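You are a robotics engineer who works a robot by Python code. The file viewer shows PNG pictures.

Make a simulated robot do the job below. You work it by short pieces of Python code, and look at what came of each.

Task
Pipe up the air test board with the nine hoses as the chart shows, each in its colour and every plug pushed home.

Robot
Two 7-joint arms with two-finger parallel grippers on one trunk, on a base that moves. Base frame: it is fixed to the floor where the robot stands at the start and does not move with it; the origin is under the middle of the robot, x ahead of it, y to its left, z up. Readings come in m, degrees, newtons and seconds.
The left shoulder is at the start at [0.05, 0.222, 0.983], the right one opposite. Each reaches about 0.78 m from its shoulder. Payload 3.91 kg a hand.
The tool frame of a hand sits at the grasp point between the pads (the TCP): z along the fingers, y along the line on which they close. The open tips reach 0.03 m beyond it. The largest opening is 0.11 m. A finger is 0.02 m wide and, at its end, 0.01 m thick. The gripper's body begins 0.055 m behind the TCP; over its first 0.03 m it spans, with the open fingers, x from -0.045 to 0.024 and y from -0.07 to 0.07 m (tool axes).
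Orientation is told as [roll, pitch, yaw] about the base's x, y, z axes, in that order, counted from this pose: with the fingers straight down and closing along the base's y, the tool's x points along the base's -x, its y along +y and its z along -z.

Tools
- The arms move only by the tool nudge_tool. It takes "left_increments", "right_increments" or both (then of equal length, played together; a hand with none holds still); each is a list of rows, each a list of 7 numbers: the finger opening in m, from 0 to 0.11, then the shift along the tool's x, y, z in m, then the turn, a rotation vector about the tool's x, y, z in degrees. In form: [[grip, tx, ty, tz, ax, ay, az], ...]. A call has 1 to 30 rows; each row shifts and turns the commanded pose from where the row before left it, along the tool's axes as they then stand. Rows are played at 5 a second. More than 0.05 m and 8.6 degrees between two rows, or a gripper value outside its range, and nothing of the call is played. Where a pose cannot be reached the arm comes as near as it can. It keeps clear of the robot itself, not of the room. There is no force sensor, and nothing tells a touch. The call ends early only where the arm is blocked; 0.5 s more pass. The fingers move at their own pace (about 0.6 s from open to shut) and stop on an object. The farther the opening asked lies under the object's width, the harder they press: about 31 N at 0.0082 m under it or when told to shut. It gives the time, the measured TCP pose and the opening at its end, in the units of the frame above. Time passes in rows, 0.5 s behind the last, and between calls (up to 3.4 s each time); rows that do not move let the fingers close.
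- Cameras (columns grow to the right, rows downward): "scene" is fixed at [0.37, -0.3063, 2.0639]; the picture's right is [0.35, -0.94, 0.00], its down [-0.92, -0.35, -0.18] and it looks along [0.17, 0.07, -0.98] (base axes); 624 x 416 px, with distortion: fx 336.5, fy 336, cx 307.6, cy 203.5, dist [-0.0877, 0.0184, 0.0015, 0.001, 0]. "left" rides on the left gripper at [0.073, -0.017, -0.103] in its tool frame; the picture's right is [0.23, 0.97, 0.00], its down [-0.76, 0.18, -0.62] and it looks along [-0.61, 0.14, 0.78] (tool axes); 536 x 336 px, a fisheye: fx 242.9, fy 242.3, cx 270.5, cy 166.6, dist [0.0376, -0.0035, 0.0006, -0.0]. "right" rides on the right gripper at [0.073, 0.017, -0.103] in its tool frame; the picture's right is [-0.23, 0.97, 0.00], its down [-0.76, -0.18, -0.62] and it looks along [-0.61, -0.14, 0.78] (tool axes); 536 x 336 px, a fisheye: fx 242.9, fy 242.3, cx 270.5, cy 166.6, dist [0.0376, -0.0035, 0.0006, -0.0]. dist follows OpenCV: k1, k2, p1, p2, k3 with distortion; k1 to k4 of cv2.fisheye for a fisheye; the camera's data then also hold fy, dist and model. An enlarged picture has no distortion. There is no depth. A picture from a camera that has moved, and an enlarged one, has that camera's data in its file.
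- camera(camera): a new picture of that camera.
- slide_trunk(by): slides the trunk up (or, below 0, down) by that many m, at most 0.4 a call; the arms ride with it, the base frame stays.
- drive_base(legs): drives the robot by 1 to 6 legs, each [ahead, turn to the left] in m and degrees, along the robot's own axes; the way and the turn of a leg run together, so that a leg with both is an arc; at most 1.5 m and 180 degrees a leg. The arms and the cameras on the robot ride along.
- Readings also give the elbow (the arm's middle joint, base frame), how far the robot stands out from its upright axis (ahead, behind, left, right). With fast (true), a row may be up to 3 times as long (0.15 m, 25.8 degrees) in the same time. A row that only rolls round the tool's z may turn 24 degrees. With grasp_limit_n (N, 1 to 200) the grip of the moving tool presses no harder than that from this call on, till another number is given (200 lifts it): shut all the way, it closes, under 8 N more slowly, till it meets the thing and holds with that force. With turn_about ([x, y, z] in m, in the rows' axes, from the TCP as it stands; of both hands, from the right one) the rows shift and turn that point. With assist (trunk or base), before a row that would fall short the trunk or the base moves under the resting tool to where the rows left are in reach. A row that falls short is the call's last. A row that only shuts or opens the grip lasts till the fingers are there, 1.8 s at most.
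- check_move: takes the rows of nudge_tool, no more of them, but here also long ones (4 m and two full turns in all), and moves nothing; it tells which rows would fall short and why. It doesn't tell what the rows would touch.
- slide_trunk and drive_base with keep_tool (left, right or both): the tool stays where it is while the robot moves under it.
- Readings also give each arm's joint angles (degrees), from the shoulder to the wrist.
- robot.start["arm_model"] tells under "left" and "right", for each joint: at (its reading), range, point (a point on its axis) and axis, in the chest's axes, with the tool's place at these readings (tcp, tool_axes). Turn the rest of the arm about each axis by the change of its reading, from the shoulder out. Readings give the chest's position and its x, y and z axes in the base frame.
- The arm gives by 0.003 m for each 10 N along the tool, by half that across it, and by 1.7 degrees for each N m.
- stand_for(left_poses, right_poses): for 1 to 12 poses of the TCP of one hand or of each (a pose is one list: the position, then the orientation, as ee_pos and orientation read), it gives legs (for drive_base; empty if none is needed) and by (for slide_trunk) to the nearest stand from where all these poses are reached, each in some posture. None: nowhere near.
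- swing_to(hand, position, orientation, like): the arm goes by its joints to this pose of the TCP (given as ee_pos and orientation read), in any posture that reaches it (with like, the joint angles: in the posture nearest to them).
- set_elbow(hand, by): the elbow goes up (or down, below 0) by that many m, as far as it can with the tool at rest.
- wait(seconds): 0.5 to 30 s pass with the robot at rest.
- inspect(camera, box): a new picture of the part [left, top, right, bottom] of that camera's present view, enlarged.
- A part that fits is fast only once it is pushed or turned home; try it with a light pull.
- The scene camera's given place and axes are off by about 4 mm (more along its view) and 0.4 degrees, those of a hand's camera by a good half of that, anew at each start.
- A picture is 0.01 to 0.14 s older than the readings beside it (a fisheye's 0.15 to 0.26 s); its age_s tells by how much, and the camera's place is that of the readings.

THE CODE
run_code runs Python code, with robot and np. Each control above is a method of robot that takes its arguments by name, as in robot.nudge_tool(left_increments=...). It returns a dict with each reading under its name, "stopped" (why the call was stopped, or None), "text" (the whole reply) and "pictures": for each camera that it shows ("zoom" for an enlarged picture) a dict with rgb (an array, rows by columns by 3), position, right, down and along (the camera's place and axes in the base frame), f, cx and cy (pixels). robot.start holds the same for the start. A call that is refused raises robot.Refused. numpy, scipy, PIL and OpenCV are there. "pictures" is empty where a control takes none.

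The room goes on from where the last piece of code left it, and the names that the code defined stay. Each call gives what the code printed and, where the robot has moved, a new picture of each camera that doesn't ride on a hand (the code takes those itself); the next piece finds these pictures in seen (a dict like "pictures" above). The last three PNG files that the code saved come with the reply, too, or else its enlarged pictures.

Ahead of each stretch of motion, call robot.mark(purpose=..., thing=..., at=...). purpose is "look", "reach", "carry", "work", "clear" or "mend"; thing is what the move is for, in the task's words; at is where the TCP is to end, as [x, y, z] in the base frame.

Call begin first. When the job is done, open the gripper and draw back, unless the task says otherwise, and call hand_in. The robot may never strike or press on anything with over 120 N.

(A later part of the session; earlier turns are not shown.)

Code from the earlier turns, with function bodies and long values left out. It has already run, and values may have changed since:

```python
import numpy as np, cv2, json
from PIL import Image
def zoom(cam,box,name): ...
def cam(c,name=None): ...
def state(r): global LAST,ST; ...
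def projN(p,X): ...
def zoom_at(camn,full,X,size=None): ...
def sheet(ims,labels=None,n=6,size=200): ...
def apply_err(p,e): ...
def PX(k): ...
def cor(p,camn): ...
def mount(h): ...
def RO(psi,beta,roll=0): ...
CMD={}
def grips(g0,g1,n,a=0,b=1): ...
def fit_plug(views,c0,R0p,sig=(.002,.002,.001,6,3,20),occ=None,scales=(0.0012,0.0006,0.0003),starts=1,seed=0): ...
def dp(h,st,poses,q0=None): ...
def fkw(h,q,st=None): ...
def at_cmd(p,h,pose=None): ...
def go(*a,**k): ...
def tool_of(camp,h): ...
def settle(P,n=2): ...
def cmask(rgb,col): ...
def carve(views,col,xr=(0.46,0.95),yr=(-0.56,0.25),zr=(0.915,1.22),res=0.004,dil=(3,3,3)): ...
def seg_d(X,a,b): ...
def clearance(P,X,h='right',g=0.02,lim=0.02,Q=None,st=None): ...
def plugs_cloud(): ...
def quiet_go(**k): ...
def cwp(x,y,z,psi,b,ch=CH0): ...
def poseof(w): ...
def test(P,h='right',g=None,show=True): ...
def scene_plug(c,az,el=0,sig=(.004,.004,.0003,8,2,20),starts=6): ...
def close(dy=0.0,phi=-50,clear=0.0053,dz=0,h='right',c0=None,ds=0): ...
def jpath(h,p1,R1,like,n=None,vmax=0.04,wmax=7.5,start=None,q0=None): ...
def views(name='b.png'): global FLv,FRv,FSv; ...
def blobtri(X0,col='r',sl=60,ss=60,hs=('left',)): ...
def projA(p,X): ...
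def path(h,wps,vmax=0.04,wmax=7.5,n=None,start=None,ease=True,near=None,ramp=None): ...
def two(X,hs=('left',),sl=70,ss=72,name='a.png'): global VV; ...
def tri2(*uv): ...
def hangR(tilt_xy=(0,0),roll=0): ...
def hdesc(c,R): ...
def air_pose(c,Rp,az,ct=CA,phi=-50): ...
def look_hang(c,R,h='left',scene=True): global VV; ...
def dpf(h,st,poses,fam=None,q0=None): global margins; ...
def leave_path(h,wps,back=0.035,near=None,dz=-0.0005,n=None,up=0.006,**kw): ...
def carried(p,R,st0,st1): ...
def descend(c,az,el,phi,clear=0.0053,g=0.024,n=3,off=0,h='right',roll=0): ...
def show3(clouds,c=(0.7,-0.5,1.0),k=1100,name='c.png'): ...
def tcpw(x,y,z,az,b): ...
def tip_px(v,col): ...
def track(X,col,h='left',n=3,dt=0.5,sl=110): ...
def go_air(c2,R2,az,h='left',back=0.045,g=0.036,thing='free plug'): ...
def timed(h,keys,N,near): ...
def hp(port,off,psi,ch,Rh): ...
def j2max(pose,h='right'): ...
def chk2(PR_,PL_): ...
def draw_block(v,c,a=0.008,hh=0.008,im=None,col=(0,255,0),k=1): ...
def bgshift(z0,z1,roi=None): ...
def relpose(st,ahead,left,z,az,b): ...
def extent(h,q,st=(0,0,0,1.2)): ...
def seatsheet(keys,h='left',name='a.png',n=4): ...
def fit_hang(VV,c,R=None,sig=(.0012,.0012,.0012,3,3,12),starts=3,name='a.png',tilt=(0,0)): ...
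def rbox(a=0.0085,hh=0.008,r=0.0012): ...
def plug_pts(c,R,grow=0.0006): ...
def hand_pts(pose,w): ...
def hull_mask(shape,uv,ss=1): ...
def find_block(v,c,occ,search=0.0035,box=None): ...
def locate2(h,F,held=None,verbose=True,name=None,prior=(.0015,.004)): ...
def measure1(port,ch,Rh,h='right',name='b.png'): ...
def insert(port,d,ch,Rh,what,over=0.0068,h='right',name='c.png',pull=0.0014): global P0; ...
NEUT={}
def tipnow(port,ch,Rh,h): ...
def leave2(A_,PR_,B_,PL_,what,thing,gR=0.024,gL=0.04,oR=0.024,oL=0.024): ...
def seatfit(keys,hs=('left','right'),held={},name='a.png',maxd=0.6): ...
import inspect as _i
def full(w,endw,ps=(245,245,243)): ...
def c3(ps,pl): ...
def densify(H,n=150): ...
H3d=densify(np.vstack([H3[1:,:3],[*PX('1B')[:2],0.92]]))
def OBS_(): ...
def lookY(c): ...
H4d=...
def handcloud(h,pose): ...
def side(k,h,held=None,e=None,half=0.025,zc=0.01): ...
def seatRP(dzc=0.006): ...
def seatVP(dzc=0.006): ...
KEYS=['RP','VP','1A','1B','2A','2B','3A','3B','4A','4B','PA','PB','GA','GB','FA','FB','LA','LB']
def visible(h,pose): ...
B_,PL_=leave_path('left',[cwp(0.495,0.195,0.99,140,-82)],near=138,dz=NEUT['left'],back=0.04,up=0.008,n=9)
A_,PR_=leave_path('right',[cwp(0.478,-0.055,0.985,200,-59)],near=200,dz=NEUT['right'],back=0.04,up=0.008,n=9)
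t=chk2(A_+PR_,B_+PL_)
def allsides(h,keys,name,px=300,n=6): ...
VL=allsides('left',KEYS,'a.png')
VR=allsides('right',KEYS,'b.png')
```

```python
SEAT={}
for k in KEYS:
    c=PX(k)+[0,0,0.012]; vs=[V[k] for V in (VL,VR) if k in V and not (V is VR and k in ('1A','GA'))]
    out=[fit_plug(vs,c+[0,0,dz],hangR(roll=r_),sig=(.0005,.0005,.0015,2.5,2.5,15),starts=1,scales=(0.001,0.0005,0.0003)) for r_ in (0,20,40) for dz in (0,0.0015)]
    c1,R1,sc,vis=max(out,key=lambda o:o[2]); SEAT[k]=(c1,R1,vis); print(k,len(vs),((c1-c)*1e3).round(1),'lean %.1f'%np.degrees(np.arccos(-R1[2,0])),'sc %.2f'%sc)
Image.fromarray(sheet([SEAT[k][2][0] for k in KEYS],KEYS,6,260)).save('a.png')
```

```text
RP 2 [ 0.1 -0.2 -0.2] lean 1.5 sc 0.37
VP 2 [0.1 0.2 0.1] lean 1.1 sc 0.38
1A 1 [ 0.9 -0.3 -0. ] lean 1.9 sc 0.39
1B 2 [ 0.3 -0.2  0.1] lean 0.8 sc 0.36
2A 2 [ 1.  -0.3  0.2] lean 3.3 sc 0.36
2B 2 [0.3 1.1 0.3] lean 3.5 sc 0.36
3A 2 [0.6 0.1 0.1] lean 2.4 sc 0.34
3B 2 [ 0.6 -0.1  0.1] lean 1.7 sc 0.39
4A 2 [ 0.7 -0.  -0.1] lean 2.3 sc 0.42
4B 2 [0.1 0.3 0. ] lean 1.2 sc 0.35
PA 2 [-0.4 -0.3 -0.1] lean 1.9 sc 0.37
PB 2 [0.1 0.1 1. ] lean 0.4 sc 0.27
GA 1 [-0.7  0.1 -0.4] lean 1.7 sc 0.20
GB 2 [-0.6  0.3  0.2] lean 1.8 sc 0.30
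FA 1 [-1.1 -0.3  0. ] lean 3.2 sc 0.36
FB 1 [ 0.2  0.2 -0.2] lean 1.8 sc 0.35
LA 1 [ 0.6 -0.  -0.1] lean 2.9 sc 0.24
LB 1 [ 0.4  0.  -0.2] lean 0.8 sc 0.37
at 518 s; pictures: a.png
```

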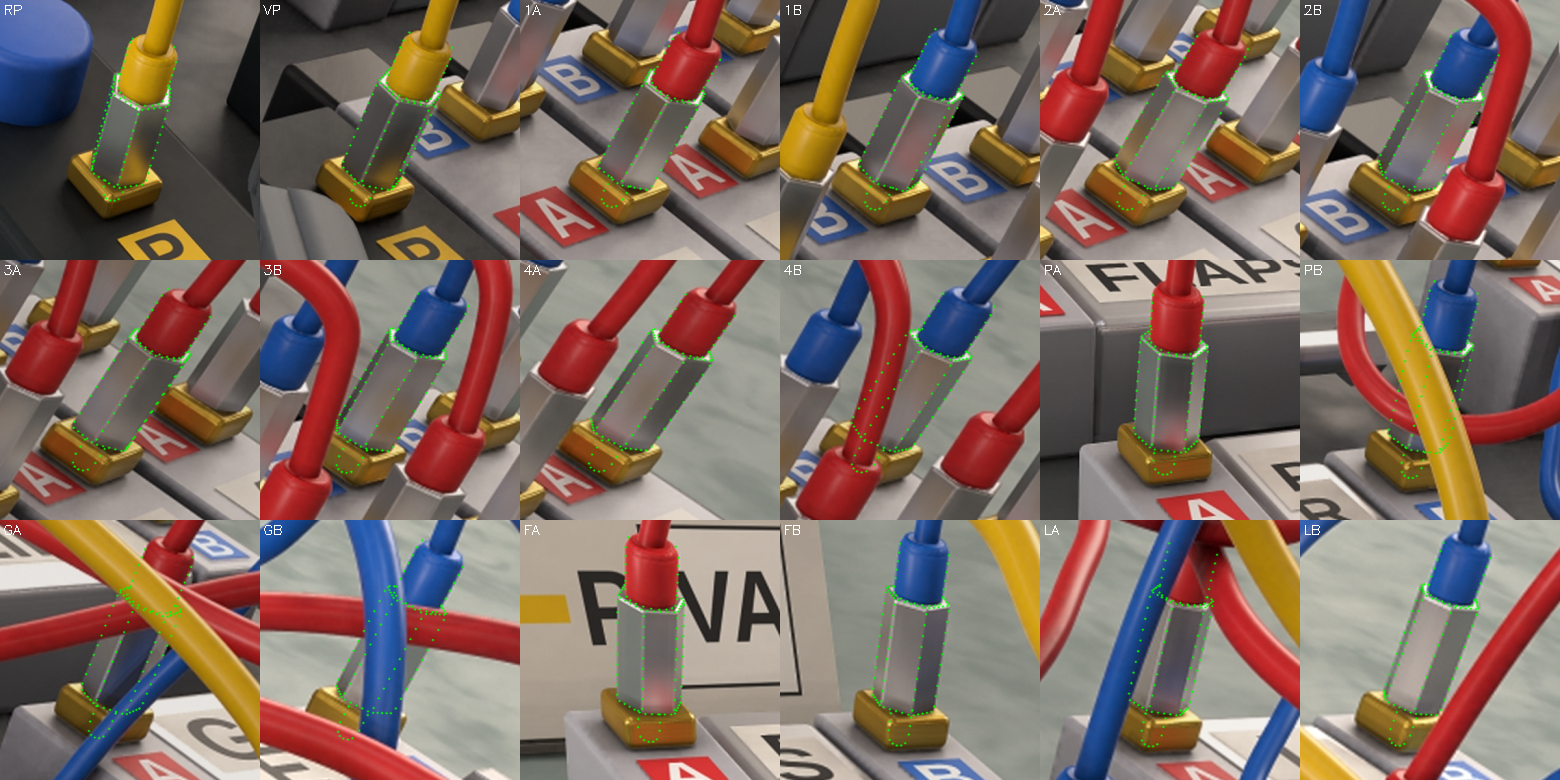

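```python
def rectv(vl,k,half=0.016,zc=0.003,px=450):
    T=PX(k); x=np.cross(T-vl['position'],[0,0,1.]);x/=np.linalg.norm(x);g=(np.arange(px)/px-0.5)*2*half
    P=T+g[None,:,None]*x+(zc-g)[:,None,None]*np.array([0,0,1.]);uv=projN(vl,P).astype(np.float32);im=cv2.remap(vl['rgb'],uv[...,0],uv[...,1],cv2.INTER_CUBIC); return (255*(im/255.)**0.7).astype(np.uint8)
Image.fromarray(sheet([rectv(VL['PB'],'PB'),rectv(VR['PB'],'PB'),rectv(VL['PA'],'PA'),rectv(VR['PA'],'PA'),rectv(VL['GA'],'GA'),rectv(VL['LA'],'LA')],['PB L','PB R','PA L','PA R','GA L','LA L'],3,450)).save('a.png')
for V in (VL,VR):
    c=PX('PB')+[0,0,0.012]
    out=[fit_plug([V['PB']],c+[0,0,dz],hangR(roll=r_),sig=(.0003,.0003,.0015,1.5,1.5,15),starts=2,scales=(0.001,0.0005,0.0003)) for r_ in (0,20,40) for dz in (0,0.0015)]
    out.sort(key=lambda o:-o[2]); print([(((o[0]-c)*1e3).round(1).tolist(),round(o[2],3)) for o in out[:3]], hdesc(*out[0][:2]))
```

```text
[([-0.2, 0.2, 1.3], np.float64(0.252)), ([-0.6, 0.6, 1.4], np.float64(0.25)), ([1.2, -1.2, 0.2], np.float64(0.246))] c [ 0.7218 -0.0335  0.8939] lean xy [-0.3 -0.4] deg, flats az 34
[([-0.4, 0.0, 1.4], np.float64(0.296)), ([-0.2, -0.0, 1.3], np.float64(0.291)), ([-0.5, -0.0, 1.5], np.float64(0.288))] c [ 0.7216 -0.0336  0.894 ] lean xy [0.9 0.2] deg, flats az 31
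at 518 s; pictures: a.png
```

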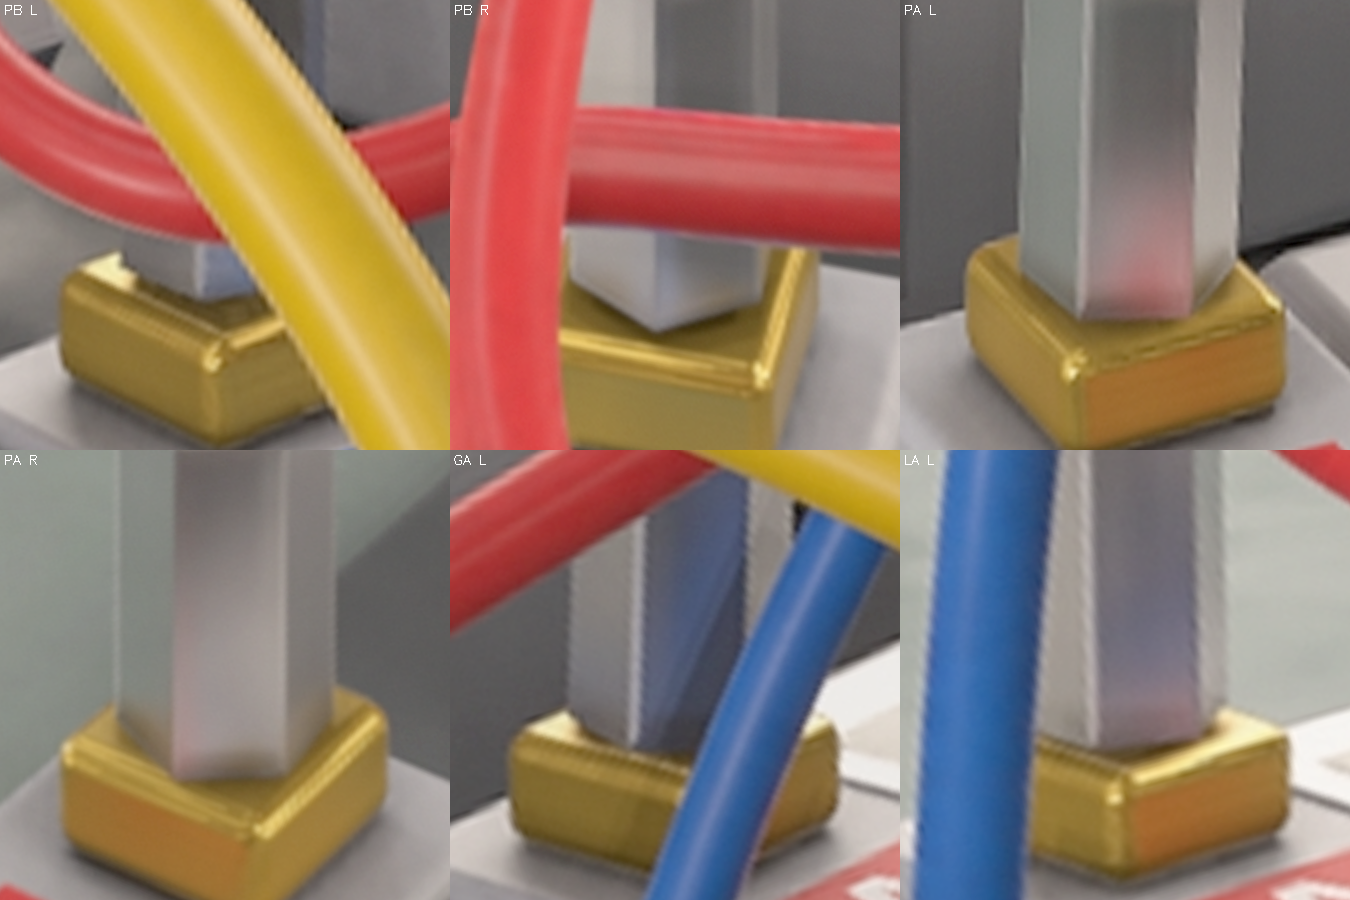

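```python
FL=cam('left'); eL=locate2('left',FL,None,verbose=False); FR=cam('right'); eR=locate2('right',FR,None,verbose=False)
zs2=cor(robot.inspect(camera='scene',box=[212,103,332,183])['pictures']['zoom'],'scene')
zl2=apply_err(at_cmd(robot.inspect(camera='left',box=[180,0,400,130])['pictures']['zoom'],'left'),eL)
zr2=apply_err(at_cmd(robot.inspect(camera='right',box=[200,0,400,110])['pictures']['zoom'],'right'),eR)
KK={}
for z_,n in ((zs2,'a'),(zl2,'b'),(zr2,'c')):
    k=1200/z_['rgb'].shape[1]; KK[n]=k; im=cv2.resize(z_['rgb'],None,fx=k,fy=k,interpolation=cv2.INTER_CUBIC)
    for gx in range(0,im.shape[1],100):
        for gy in range(0,im.shape[0],100): cv2.drawMarker(im,(gx,gy),(0,255,0),cv2.MARKER_CROSS,6)
    Image.fromarray(im).save(n+'.png')
print(KK); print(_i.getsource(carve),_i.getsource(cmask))
```

```text
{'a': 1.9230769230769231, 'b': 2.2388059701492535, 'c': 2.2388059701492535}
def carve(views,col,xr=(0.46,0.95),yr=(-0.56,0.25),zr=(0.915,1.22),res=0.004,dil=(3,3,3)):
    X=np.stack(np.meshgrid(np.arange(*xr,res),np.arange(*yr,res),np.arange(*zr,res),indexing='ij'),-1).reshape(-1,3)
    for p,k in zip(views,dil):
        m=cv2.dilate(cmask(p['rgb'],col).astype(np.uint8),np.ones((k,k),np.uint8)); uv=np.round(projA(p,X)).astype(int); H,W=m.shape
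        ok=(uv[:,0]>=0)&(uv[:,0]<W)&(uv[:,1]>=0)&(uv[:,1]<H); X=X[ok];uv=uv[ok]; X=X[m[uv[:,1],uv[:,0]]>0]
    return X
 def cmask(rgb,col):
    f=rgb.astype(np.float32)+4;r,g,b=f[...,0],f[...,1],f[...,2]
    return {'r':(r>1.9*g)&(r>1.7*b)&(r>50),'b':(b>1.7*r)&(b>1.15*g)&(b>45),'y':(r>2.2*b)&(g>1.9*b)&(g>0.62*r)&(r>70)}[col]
at 518 s; pictures: a.png, b.png, c.png
```

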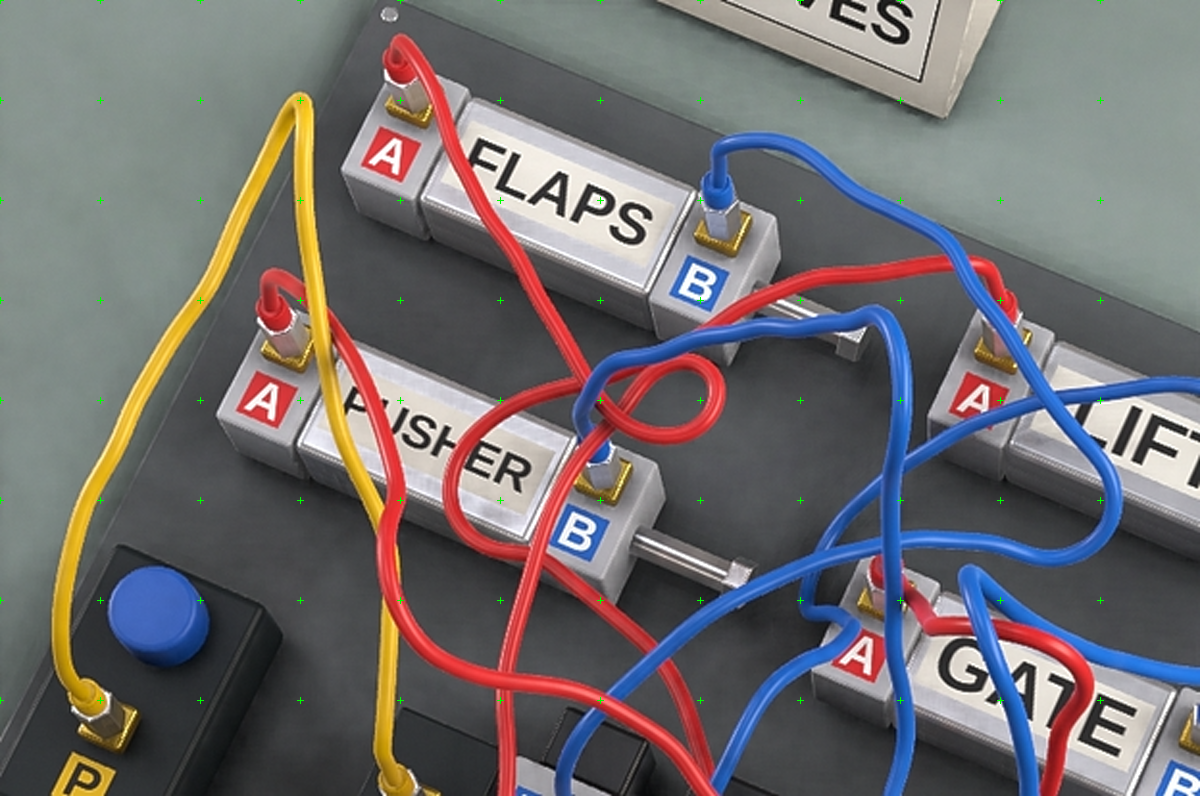

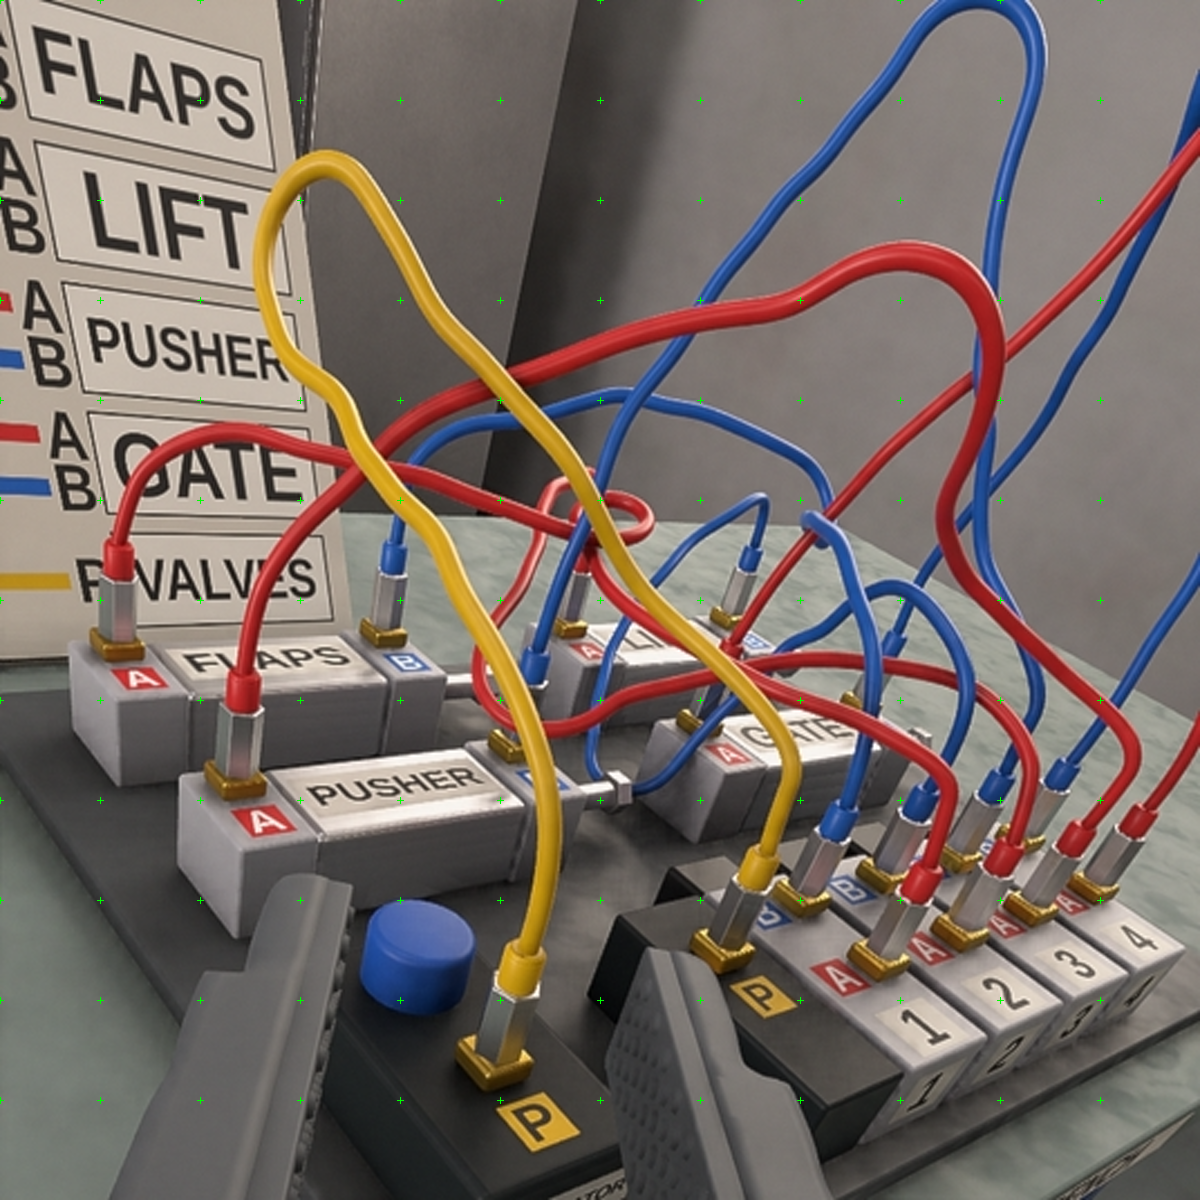

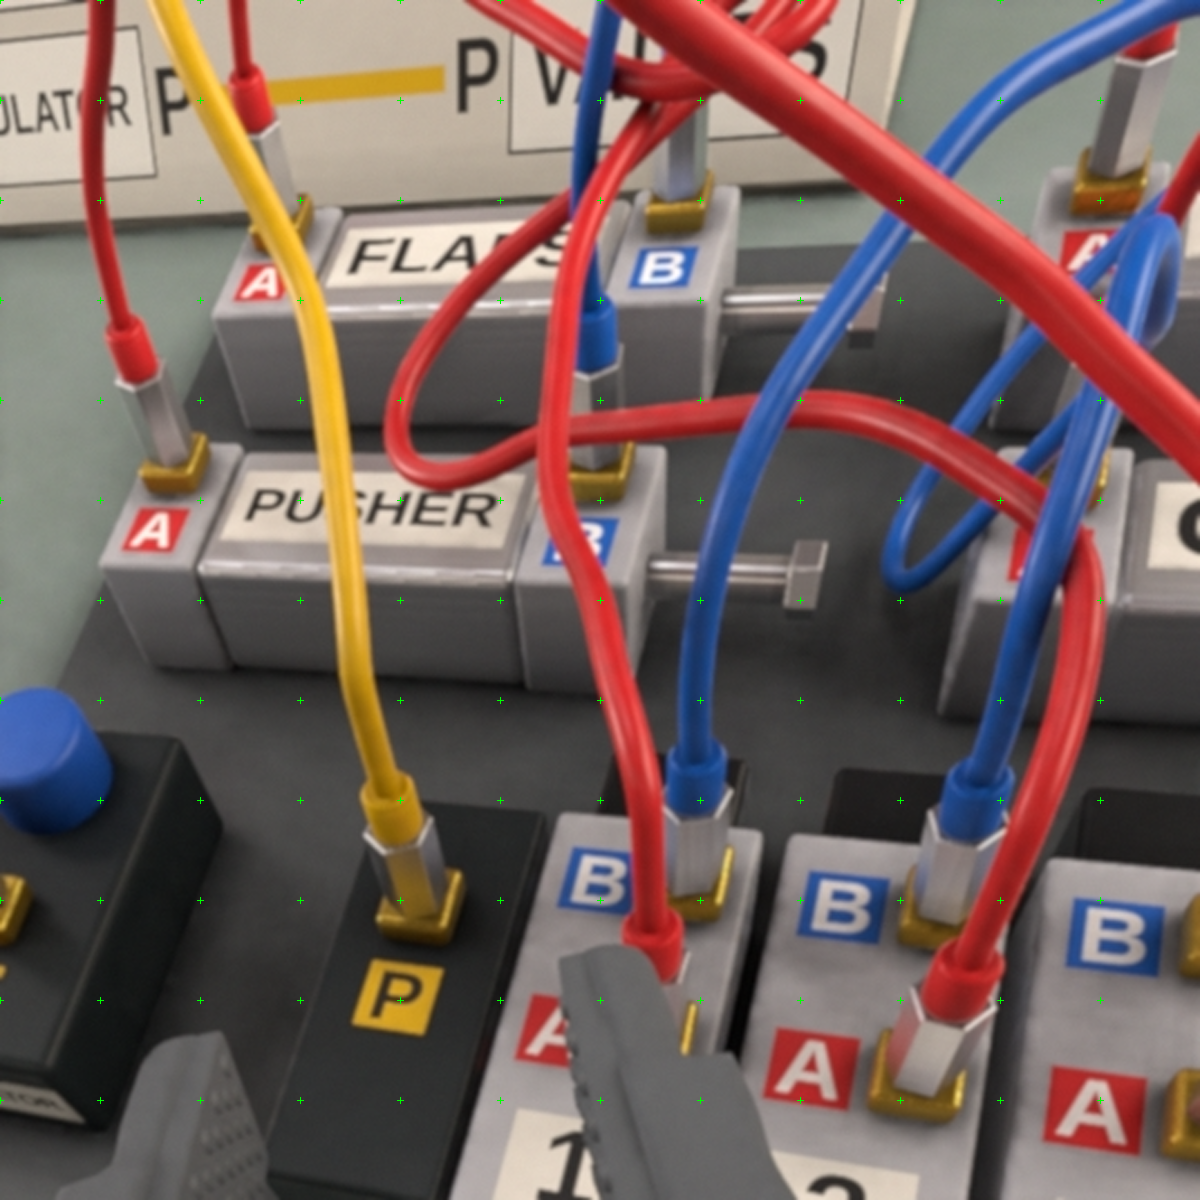

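```python
ks=KK['a'];kl=KK['b']
B3=c3([(598,445),(582,415),(598,375),(650,352),(720,335),(800,325),(870,315),(895,345),(900,420),(890,520),(893,620),(905,740),(898,796)],[(537,655),(560,575),(590,505),(620,420),(680,335),(740,255),(820,165),(880,90),(940,15),(990,2),(1035,45),(1020,130),(995,230),(985,350),(985,450),(983,560),(1020,630),(1035,700),(1005,775)])
R3=c3([(270,300),(275,275),(305,295),(345,345),(380,410),(395,490),(385,560),(405,625),(450,665),(520,682),(600,700),(660,738),(710,796)],[(242,675),(255,590),(300,520),(360,470),(420,412),(500,380),(600,342),(700,316),(790,302),(850,270),(910,252),(965,275),(992,340),(975,430),(947,510),(965,575),(1040,650),(1120,720),(1130,765),(1090,825)])
YY=c3([(392,765),(383,720),(388,620),(385,530),(350,460),(325,370),(310,260),(303,150),(298,100),(270,150),(235,230),(205,295),(150,375),(110,450),(75,525),(62,620),(75,685)],[(765,850),(790,770),(770,715),(700,650),(630,570),(580,480),(510,395),(440,315),(395,235),(355,175),(322,160),(285,185),(263,260),(285,345),(335,395),(370,470),(440,545),(480,620),(525,700),(548,800),(545,880),(528,945)])
H1n=c3([(398,45),(425,75),(455,150),(520,260),(570,355),(610,410),(660,435),(705,420),(717,385),(690,358),(650,385),(600,435),(560,490),(535,560),(515,640),(503,720),(505,796)],[(120,540),(140,470),(225,428),(320,452),(420,475),(520,512),(580,532),(625,540),(650,520),(625,498),(597,505),(590,560),(625,610),(700,655),(780,692),(860,722),(930,760),(948,800),(930,865)])
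for n,H in (('B3',B3),('R3',R3),('Y',YY),('H1',H1n)): print(n); print(H[::4].round(3))
```

```text
B3
[[ 0.72  -0.038  0.933  0.005]
 [ 0.722 -0.039  0.967  0.001]
 [ 0.728 -0.055  1.001  0.001]
 [ 0.731 -0.077  1.027  0.   ]
 [ 0.731 -0.099  1.055  0.   ]
 [ 0.731 -0.121  1.078  0.001]
 [ 0.73  -0.142  1.107  0.   ]
 [ 0.718 -0.159  1.124  0.   ]
 [ 0.702 -0.166  1.121  0.001]
 [ 0.691 -0.168  1.097  0.   ]
 [ 0.683 -0.169  1.069  0.   ]
 [ 0.672 -0.173  1.045  0.   ]
 [ 0.66  -0.179  1.023  0.   ]
 [ 0.649 -0.185  1.001  0.001]
 [ 0.636 -0.191  0.977  0.   ]]
R3
[[ 0.713  0.08   0.975  0.002]
 [ 0.713  0.064  0.991  0.001]
 [ 0.699  0.041  1.011  0.   ]
 [ 0.683  0.02   1.026  0.   ]
 [ 0.666  0.004  1.038  0.   ]
 [ 0.648 -0.009  1.047  0.   ]
 [ 0.627 -0.018  1.061  0.   ]
 [ 0.609 -0.026  1.067  0.   ]
 [ 0.598 -0.036  1.059  0.   ]
 [ 0.596 -0.049  1.043  0.   ]
 [ 0.6   -0.062  1.029  0.   ]
 [ 0.606 -0.077  1.016  0.001]
 [ 0.61  -0.092  1.005  0.   ]
 [ 0.61  -0.108  0.995  0.   ]
 [ 0.605 -0.123  0.985  0.001]]
Y
[[ 0.579 -0.017  0.938  0.002]
 [ 0.602 -0.009  0.959  0.001]
 [ 0.631  0.001  0.967  0.   ]
 [ 0.654  0.013  0.982  0.   ]
 [ 0.671  0.03   1.002  0.001]
 [ 0.694  0.044  1.015  0.001]
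 [ 0.719  0.055  1.03   0.   ]
 [ 0.742  0.063  1.046  0.001]
 [ 0.755  0.082  1.025  0.001]
 [ 0.727  0.088  1.006  0.   ]
 [ 0.696  0.09   1.001  0.   ]
 [ 0.668  0.098  0.996  0.   ]
 [ 0.636  0.101  0.993  0.001]
 [ 0.607  0.105  0.984  0.   ]
 [ 0.58   0.103  0.965  0.   ]]
H1
[[ 0.823  0.077  0.956  0.002]
 [ 0.805  0.054  0.965  0.001]
 [ 0.783  0.033  0.966  0.001]
 [ 0.765  0.01   0.966  0.   ]
 [ 0.748 -0.01   0.964  0.   ]
 [ 0.73  -0.031  0.962  0.   ]
 [ 0.718 -0.055  0.961  0.   ]
 [ 0.726 -0.08   0.966  0.001]
 [ 0.746 -0.069  0.965  0.002]
 [ 0.728 -0.052  0.958  0.   ]
 [ 0.705 -0.041  0.95   0.   ]
 [ 0.678 -0.038  0.947  0.   ]
 [ 0.651 -0.041  0.948  0.   ]
 [ 0.624 -0.046  0.949  0.   ]
 [ 0.598 -0.054  0.951  0.   ]]
at 518 s; pictures: none, as the robot has not moved
```

```python
B3d=densify(np.vstack([[*PX('PB')[:2],0.92],B3[2:,:3],[*PX('3B')[:2],0.92]]));R3d=densify(np.vstack([[*PX('PA')[:2],0.92],R3[:,:3],[*PX('3A')[:2],0.92]]));YYd=densify(np.vstack([[*PX('VP')[:2],0.92],YY[:,:3],[*PX('RP')[:2],0.92]]));H1d=densify(H1n)
def sbox(L,a,b):
    a=np.array(a);b=np.array(b);q=np.abs(L-(a+b)/2)-(b-a)/2; return np.linalg.norm(np.maximum(q,0),axis=1)+np.minimum(q.max(1),0)
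def body_d(h,pose,X,q=None):
    p,R=pose;L=(X-p)@R;m=mount(h);cc=m['position']-0.014*m['along']
    d={'rail':sbox(L,[-.024,-.07,-.105],[.024,.07,-.055]),'motor':sbox(L,[-.05,-.025,-.10],[-.0,.025,-.058]),'wrist':seg_d(L,[0,0,-.14],[0,0,-.19])-.045,'cam':np.linalg.norm(L-cc,axis=1)-.021,'stalk':seg_d(L,cc,[.03,0,-.16])-.008}
    if q is not None: P=fkw(h,q,None)[2]; d['fore']=seg_d(X,P[3],P[5])-.045
    k=min(d,key=lambda k:d[k].min()); return d[k].min()-0.003,k
HS={'own':B3d,'R3':R3d,'Y':YYd,'H1':H1d,'H3':H3d,'plugs':plugs_cloud()}
def ppose(psi,b,z=0.8935,back=0,up=0):
    R=RO(psi,b); tip=np.array([*PX('PB')[:2],z])+back*np.array([np.cos(np.radians(psi)),np.sin(np.radians(psi)),0])+[0,0,up]; return tip-R@np.array([0,0,0.03]),R
for psi in (95,110,125,140):
    for b in (0,-8,-16,-24):
        P=ppose(psi,b); cost,Q,mn=dp('left',ST,[P],None)
        print(psi,b,'margin %.0f'%mn,' '.join('%s:%.0f(%s)'%(n,body_d('left',P,X,None if Q is None else Q[0])[0]*1e3,body_d('left',P,X,None if Q is None else Q[0])[1][:2]) for n,X in HS.items()), None if Q is None else Q[0].round())
```

```text
95 0 margin 18 own:-13(ra) R3:-1(fo) Y:20(ra) H1:10(ra) H3:35(ra) plugs:59(ra) [ 66.   5. -54.  48.  50. -97. 119.]
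95 -8 margin 20 own:-9(ca) R3:-1(mo) Y:7(mo) H1:5(ra) H3:44(ra) plugs:58(ra) [ 64.   7. -47.  51.  52. -95. 116.]
95 -16 margin 19 own:1(ca) R3:-3(mo) Y:-4(ra) H1:-0(ra) H3:49(ra) plugs:58(ra) [ 59.   7. -37.  52.  50. -96. 111.]
95 -24 margin 18 own:18(ra) R3:-8(wr) Y:-21(wr) H1:-6(ra) H3:54(ra) plugs:54(mo) [ 56.   6. -26.  51.  49. -97. 106.]
110 0 margin 18 own:-13(ra) R3:-1(fo) Y:23(mo) H1:9(ra) H3:27(ra) plugs:59(ra) [ 66.   5. -54.  48.  50. -97. 134.]
110 -8 margin 18 own:-4(ra) R3:1(mo) Y:8(mo) H1:5(ra) H3:34(ra) plugs:58(ra) [ 60.   7. -43.  54.  46. -97. 131.]
110 -16 margin 19 own:7(ra) R3:-8(wr) Y:-5(mo) H1:2(ra) H3:42(ra) plugs:58(ra) [ 55.   7. -32.  59.  44. -96. 127.]
110 -24 margin 19 own:18(ra) R3:-19(wr) Y:-14(wr) H1:1(ra) H3:50(ra) plugs:52(mo) [ 50.   6. -21.  62.  42. -96. 121.]
125 0 margin 18 own:-14(ra) R3:-1(fo) Y:24(mo) H1:9(ra) H3:24(ra) plugs:59(ra) [ 66.   5. -54.  48.  50. -97. 149.]
125 -8 margin 19 own:-4(ra) R3:1(mo) Y:8(mo) H1:8(ra) H3:28(ra) plugs:58(ra) [ 59.   8. -43.  58.  45. -96. 147.]
125 -16 margin 18 own:7(ra) R3:-15(wr) Y:-5(mo) H1:8(ra) H3:32(ra) plugs:58(ra) [ 51.   6. -28.  65.  37. -97. 142.]
125 -24 margin 20 own:17(ra) R3:-27(wr) Y:-10(mo) H1:10(ra) H3:37(ra) plugs:58(ra) [ 45.   4. -17.  70.  34. -95. 136.]
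140 0 margin 18 own:-14(ra) R3:-1(fo) Y:23(mo) H1:9(ra) H3:28(ra) plugs:59(ra) [  66.    5.  -54.   48. -130.   97.  -16.]
140 -8 margin 19 own:-6(ra) R3:-2(fo) Y:7(mo) H1:10(ra) H3:28(ra) plugs:58(ra) [  58.    8.  -43.   60. -137.   96.  -17.]
140 -16 margin 20 own:5(ra) R3:-19(wr) Y:-7(mo) H1:13(ra) H3:28(ra) plugs:58(ra) [  50.    8.  -33.   69. -143.   95.  -20.]
140 -24 margin 20 own:16(ra) R3:-35(wr) Y:-15(mo) H1:10(ra) H3:29(ra) plugs:54(ra) [ 41.   4. -18.  76.  28. -94. 152.]
at 518 s; pictures: none, as the robot has not moved
```

```python
H2n=c3([(985,268),(940,263),(860,272),(790,283),(740,305),(700,332),(650,368),(590,383),(530,395),(475,430),(450,485),(465,535),(520,553),(570,575),(630,625),(680,680),(705,750)],[(588,475),(555,485),(537,550),(500,615),(478,670),(495,715),(540,732),(585,718),(630,695),(720,675),(800,660),(880,660),(970,690),(1020,750),(1025,800)])
print(H2n[::5].round(3)); H2d=densify(H2n); HS['H2']=H2d
def tipw(x,y,z,psi,b): return (np.array([x,y,z])-RO(psi,b)@np.array([0,0,0.03]),psi,b)
def pw(psi,b,z,back=0): return (ppose(psi,b,z,back)[0],psi,b)
def fing_d(pose,X,g):
    p,R=pose;L=(X-p)@R; L[:,1]=np.abs(L[:,1]); return min(sbox(L,[-.01,g/2,0],[.01,g/2+.010,.03]).min(),sbox(L,[-.011,g/2,-.055],[.011,g/2+.015,0]).min())-0.003
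W1=[tipw(0.55,0.165,1.07,134,-62),tipw(0.645,0.085,1.115,126,-28),pw(122,0,1.08,0.028),pw(122,5,1.0,0.022),pw(122,5,0.946,0.022)]
PA_=path('left',W1,near=140,ramp=(2,4))
PB_=path('left',[pw(122,-8,0.942,0.0),pw(122,-10,0.925,0.0)],start=PA_[-1],near=122,vmax=0.008,wmax=4)
PC_=path('left',[pw(122,-10,0.897,0.0)],start=PB_[-1],near=122,vmax=0.01)
ALL=PA_+PB_+PC_; print(len(PA_),len(PB_),len(PC_)); test(ALL+[ppose(122,-10,0.882)],'left')
cost,Q,mn=dp('left',ST,ALL,LAST['left_joint angles'])
for i,P in enumerate(ALL):
    g=0.014 if i<len(PA_) else 0.021
    s=' '.join('%s:%.0f(%s)'%(n,body_d('left',P,X,Q[i])[0]*1e3,body_d('left',P,X,Q[i])[1][:2]) for n,X in HS.items() if body_d('left',P,X,Q[i])[0]<0.015)
    f=' '.join('%s:%.0f'%(n,fing_d(P,X,g)*1e3) for n,X in HS.items() if fing_d(P,X,g)<0.015)
    print(i,(P[0]+P[1][:,2]*0.03).round(3),Q[i].round(),s,'| f',f)
```

```text
[[ 0.826 -0.148  0.947  0.003]
 [ 0.812 -0.122  0.952  0.   ]
 [ 0.796 -0.095  0.953  0.   ]
 [ 0.776 -0.073  0.951  0.   ]
 [ 0.755 -0.053  0.938  0.001]
 [ 0.739 -0.027  0.926  0.001]
 [ 0.721 -0.002  0.922  0.001]
 [ 0.694  0.011  0.91   0.   ]
 [ 0.671 -0.008  0.915  0.   ]
 [ 0.669 -0.044  0.926  0.   ]
 [ 0.657 -0.076  0.935  0.   ]
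 [ 0.639 -0.105  0.946  0.   ]]
17 7 3
left 28 1237 7 [  94.   13. -122.   58.  -63.   57.  -31.] every row is in reach
0 [0.504 0.191 1.004] [ 116.  107. -140.  105.   -8.   45. -110.]  | f 
1 [0.521 0.183 1.035] [ 113.  104. -128.  108.  -22.   43.  -91.]  | f 
2 [0.54  0.171 1.06 ] [ 119.   99. -125.  109.  -37.   46.  -71.]  | f 
3 [0.56  0.159 1.077] [ 114.   92. -115.  108.  -44.   48.  -59.]  | f 
4 [0.58  0.144 1.092] [ 115.   84. -111.  106.  -51.   53.  -48.]  | f 
5 [0.601 0.127 1.103] [ 112.   75. -105.  102.  -56.   59.  -40.]  | f 
6 [0.621 0.109 1.112] [ 119.   65. -111.   97.  -57.   63.  -36.]  | f 
7 [0.64  0.09  1.115] [ 120.   55. -113.   91.  -57.   67.  -33.]  | f 
8 [0.658 0.068 1.113] [ 120.   45. -114.   84.  -58.   71.  -31.]  | f 
9 [0.676 0.042 1.107] [ 119.   35. -115.   77.  -58.   75.  -30.]  | f 
10 [0.693 0.015 1.098] [ 117.   24. -116.   67.  -58.   80.  -30.]  | f 
11 [ 0.707 -0.009  1.082] [ 114.   13. -118.   56.  -58.   86.  -31.]  | f 
12 [ 0.709 -0.014  1.044] [ 109.   10. -118.   53.  -62.   86.  -30.]  | f 
13 [ 0.71  -0.015  1.005] [ 105.    8. -119.   53.  -64.   84.  -29.]  | f 
14 [ 0.71  -0.015  0.976] [ 102.    8. -119.   53.  -66.   81.  -29.]  | f H1:12
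15 [ 0.71  -0.015  0.956] [ 100.    8. -120.   53.  -66.   79.  -29.] R3:7(mo) | f own:10 H1:7
16 [ 0.71  -0.015  0.946] [  99.    8. -120.   52.  -67.   78.  -28.] R3:-2(mo) | f own:9 H1:4
17 [ 0.712 -0.018  0.946] [  99.    9. -120.   54.  -66.   76.  -28.] R3:-2(mo) | f own:8 H1:-1
18 [ 0.716 -0.024  0.945] [ 100.   11. -121.   56.  -64.   72.  -29.] R3:-3(mo) | f own:5 H1:-4
19 [ 0.72  -0.03   0.944] [ 100.   12. -121.   58.  -63.   68.  -29.] R3:-3(mo) | f own:5 H1:-8 H2:14
20 [ 0.722 -0.034  0.941] [ 100.   14. -121.   60.  -61.   64.  -29.] R3:-5(mo) Y:14(mo) | f own:5 H1:-8 H2:10
21 [ 0.722 -0.034  0.933] [ 100.   14. -122.   61.  -61.   62.  -30.] R3:-8(mo) Y:11(mo) | f own:5 H1:-8 plugs:13 H2:2
22 [ 0.722 -0.034  0.928] [  99.   15. -122.   61.  -61.   61.  -30.] R3:-9(mo) Y:10(mo) | f own:5 H1:-8 plugs:8 H2:-3
23 [ 0.722 -0.034  0.925] [  99.   15. -122.   61.  -62.   61.  -30.] own:14(ra) R3:-9(mo) Y:9(mo) | f own:5 H1:-9 plugs:6 H2:-6
24 [ 0.722 -0.034  0.916] [  98.   14. -122.   60.  -62.   60.  -30.] own:9(ra) R3:-9(mo) Y:7(mo) | f own:5 H1:-8 plugs:1 H2:-6
25 [ 0.722 -0.034  0.906] [  97.   14. -122.   60.  -62.   59.  -30.] own:4(ra) R3:-6(mo) Y:6(mo) | f own:5 H1:-9 plugs:1 H2:-6
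26 [ 0.722 -0.034  0.897] [  96.   14. -122.   59.  -63.   58.  -30.] own:-1(ra) R3:-3(mo) Y:5(mo) H1:11(ra) | f own:5 H1:-9 plugs:1 H2:-5
at 518 s; pictures: scene
```

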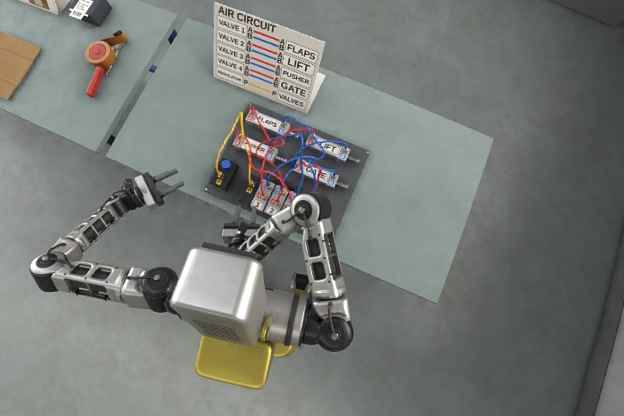

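```python
robot.mark(purpose='mend',thing='blue plug at PUSHER B, 1.3 mm short of home',at=PC_[-1][0].tolist())
go(left=settle(PA_,1),gl=grips(0.04,0.014,8)+[0.014]*(len(PA_)-7)); views('b.png')
zr=zoom_at('right',FRv,PX('PB')+[0,0,0.04],90); zl=zoom_at('left',FLv,PX('PB')+[0,0,0.035],130)
Image.fromarray(np.hstack([zl['rgb'],zr['rgb']])).save('a.png')
```

```text
left t=521.7 cmd [ 0.7117 -0.0172  0.9759] err mm [ 1.4 -0.2  0.1] deg [-0.19  0.12  0.02] w 0.0139 q [  82   12  -80   53 -104   96  -26] elb [0.46 0.11 1.16] chest 1.201
Traceback (most recent call last):
  File "code323", line 4, in <module>
    Image.fromarray(np.hstack([zl['rgb'],zr['rgb']])).save('a.png')
                                         ~~^^^^^^^
TypeError: 'NoneType' object is not subscriptable
at 522 s; pictures: scene, b.png
```

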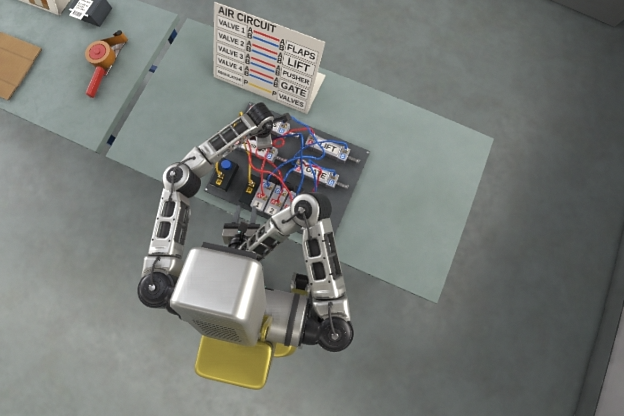

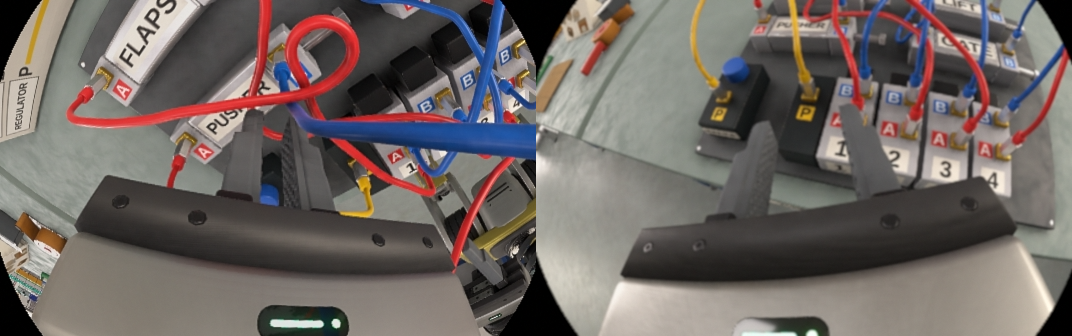

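```python
F=cam('left'); e=locate2('left',F,None,name='c.png'); pt,Rt=tool_of(apply_err(at_cmd(F,'left'),e),'left'); devL=(pt+Rt[:,2]*0.03)-(CMD['left'][0]+CMD['left'][1][:,2]*0.03); print('tip dev',(devL*1e3).round(2))
zl=robot.inspect(camera='left',box=[205,10,355,160])['pictures']['zoom']; zr=robot.inspect(camera='right',box=[250,0,350,70])['pictures']['zoom']
Image.fromarray(np.hstack([zl['rgb'],zr['rgb']])).save('a.png')
```

```text
left cam shift mm [0.52 1.21 2.21] deg [-0.05  0.07  0.05] FA:0.1 PA:0.2 PB:0.3 1A:0.7 2B:0.4 4A:0.5 4B:0.2
tip dev [0.31 1.05 2.24]
at 522 s; pictures: c.png, a.png
```

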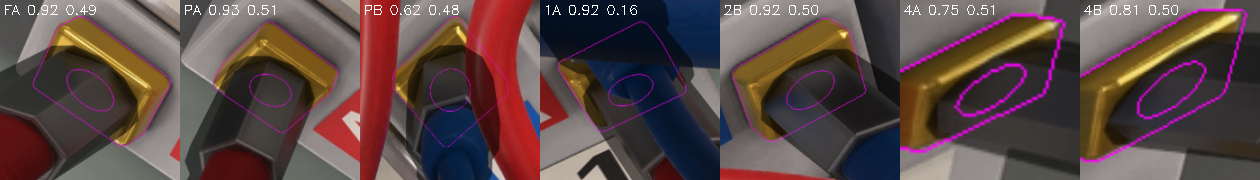

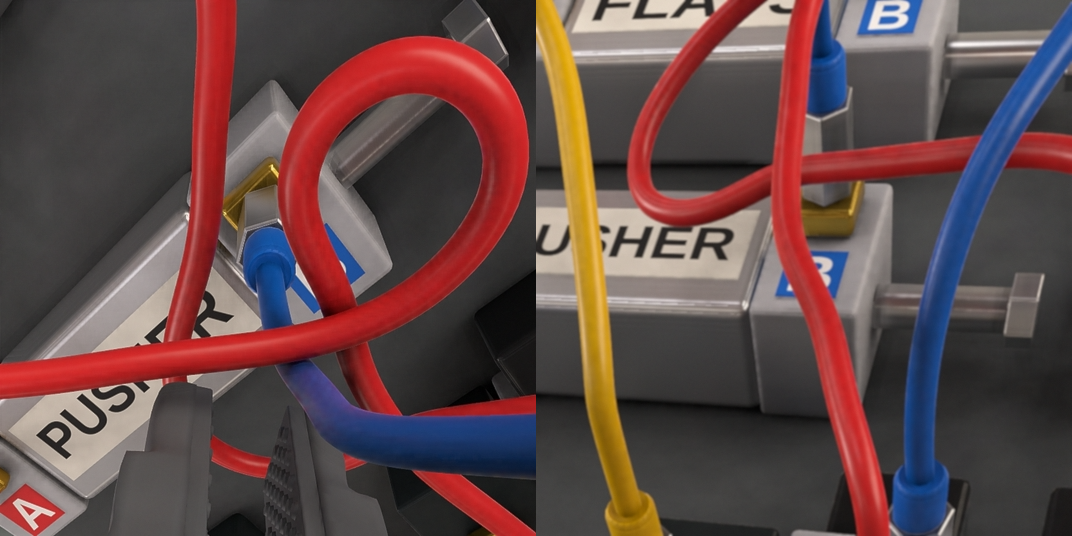

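```python
def pwc(psi,b,z,back=0): w=pw(psi,b,z,back); return (w[0]-devL,psi,b)
PB_=path('left',[pwc(122,5,0.938,0.020),pwc(122,-3,0.934,0.008),pwc(122,-9,0.926,0.0),pwc(122,-10,0.912,0.0)],near=122,vmax=0.008,wmax=4)
if test(PB_,'left'):
    go(left=settle(PB_,1),gl=[0.014]*2+grips(0.014,0.02,3)+[0.02]*(len(PB_)-4),free=False)
    F=cam('left'); e=locate2('left',F,None,name='c.png'); pt,Rt=tool_of(apply_err(at_cmd(F,'left'),e),'left'); dv=(pt+Rt[:,2]*0.03)-(CMD['left'][0]+CMD['left'][1][:,2]*0.03); print('tip dev',(dv*1e3).round(2),'tip-port',((pt+Rt[:,2]*0.03-PX('PB'))*1e3).round(1))
    zl=robot.inspect(camera='left',box=[215,60,335,180])['pictures']['zoom']; zr=robot.inspect(camera='right',box=[250,0,350,70])['pictures']['zoom']
    Image.fromarray(np.hstack([zl['rgb'],zr['rgb']])).save('a.png'); views('b.png')
```

```text
left 9 9 20 [ 77.  18. -81.  60. -98.  79. -26.] every row is in reach
left t=523.9 cmd [ 0.7189 -0.0303  0.9393] err mm [0.7 0.5 0.4] deg [-0.14  0.03 -0.12] w 0.0198 q [  74   18  -76   61 -103   82  -26] elb [0.45 0.14 1.13] chest 1.201
left cam shift mm [0.72 1.56 1.56] deg [-0.16  0.03  0.02] FA:0.4 FB:0.5 PB:0.8 GA:0.3 1A:0.4 2B:0.2 3B:0.1 4A:0.3
tip dev [0.64 1.15 1.5 ] tip-port [ 0.3  0.1 30.7]
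at 524 s; pictures: scene, c.png, a.png, b.png
```

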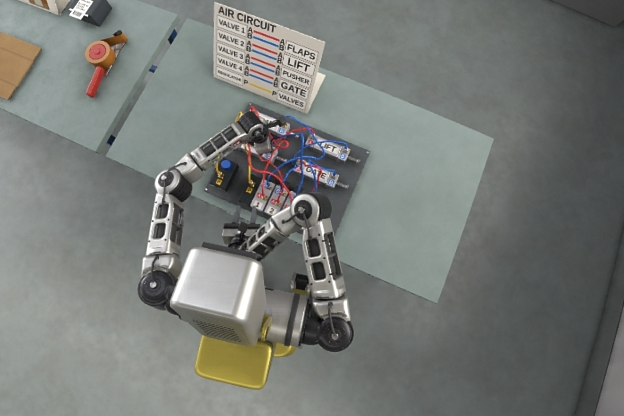

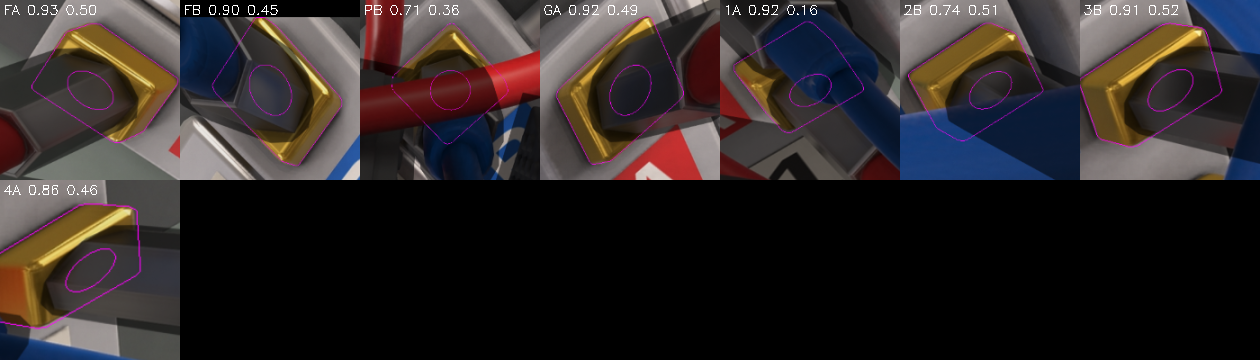

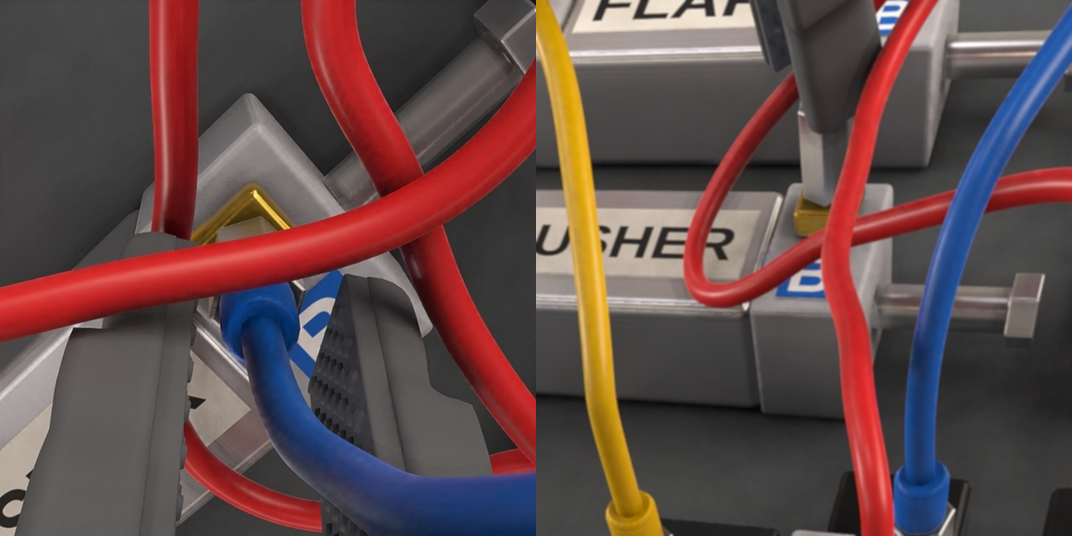

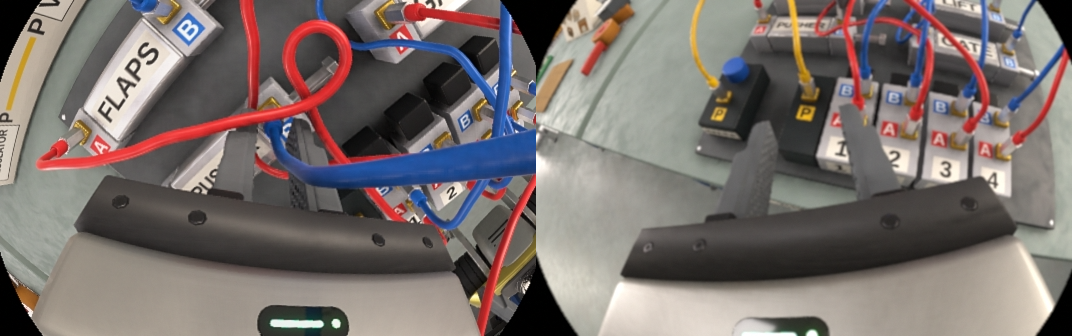

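```python
p,R=CMD['left']; d=np.array([-0.0003,-0.0001,-0.0143])
quiet_go(left=[(p+d*u,R) for u in (0.45,0.85,1,1)],gl=0.02)
def lookPB(name='a.png'):
    F=cam('left'); e=locate2('left',F,None); pt,Rt=tool_of(apply_err(at_cmd(F,'left'),e),'left'); dv=(pt+Rt[:,2]*0.03)-(CMD['left'][0]+CMD['left'][1][:,2]*0.03); print('tip dev',(dv*1e3).round(2),'tip-port',((pt+Rt[:,2]*0.03-PX('PB'))*1e3).round(2),'w',LAST['left_gripper_width'])
    zl=robot.inspect(camera='left',box=[225,80,315,170])['pictures']['zoom']; im,vR=side('PB','right')
    Image.fromarray(np.hstack([cv2.resize(zl['rgb'],(500,500)),im])).save(name); return apply_err(at_cmd(zl,'left'),e),vR,im
vl_,vr_,im0=lookPB()
```

```text
left cam shift mm [-0.58  1.09  1.58] deg [-0.14  0.08 -0.01] FA:0.3 FB:0.4 PB:0.6 GA:0.5 1B:0.5 2A:0.4 2B:0.1 3A:0.1 3B:0.0 4B:0.2
tip dev [-0.78  0.76  1.57] tip-port [-1.39 -0.39 16.46] w 0.0198
PB dist 0.39 elev 36 right-axis [ 0.2  -0.98  0.  ]
at 525 s; pictures: scene, a.png
```

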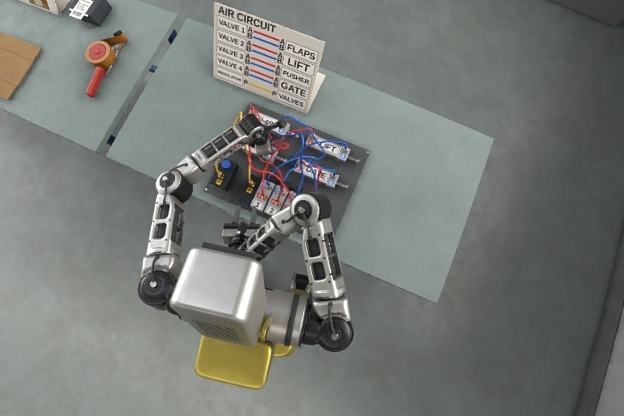

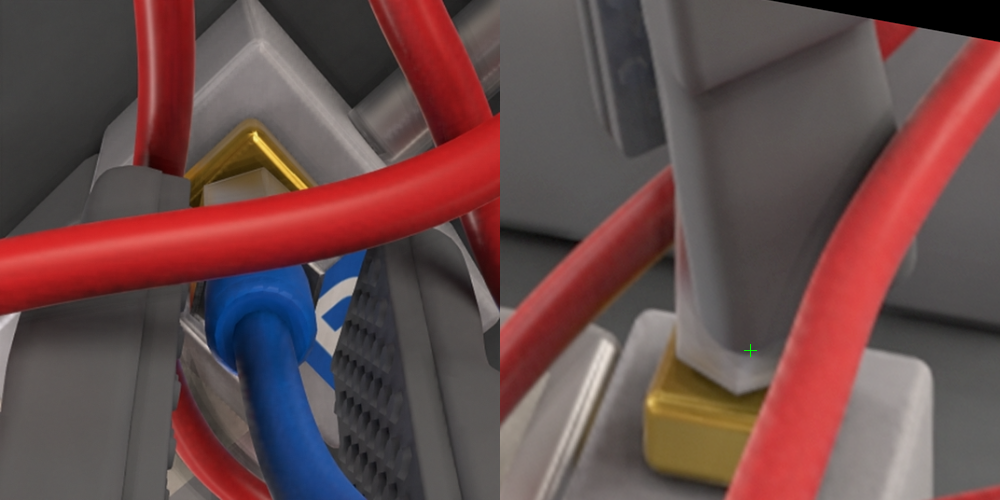

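```python
p,R=CMD['left']; p=p+np.array([0.0011,0.0004,0])
quiet_go(left=[(p,R)]*4,gl=[0.02,0.02,0.0,0.0]); pG,RG=CMD['left']
vl_,vr_,im0=lookPB()
```

```text
left cam shift mm [-0.93  1.4   0.8 ] deg [-0.18  0.1  -0.03] FA:0.4 FB:0.4 PB:0.6 GA:0.4 1B:0.4 2A:0.3 2B:0.1 3A:0.1 3B:0.0 4B:0.1
tip dev [-1.17  0.97  0.77] tip-port [-0.68  0.22 15.66] w 0.0125
PB dist 0.39 elev 36 right-axis [ 0.2  -0.98  0.  ]
at 526 s; pictures: scene, a.png
```

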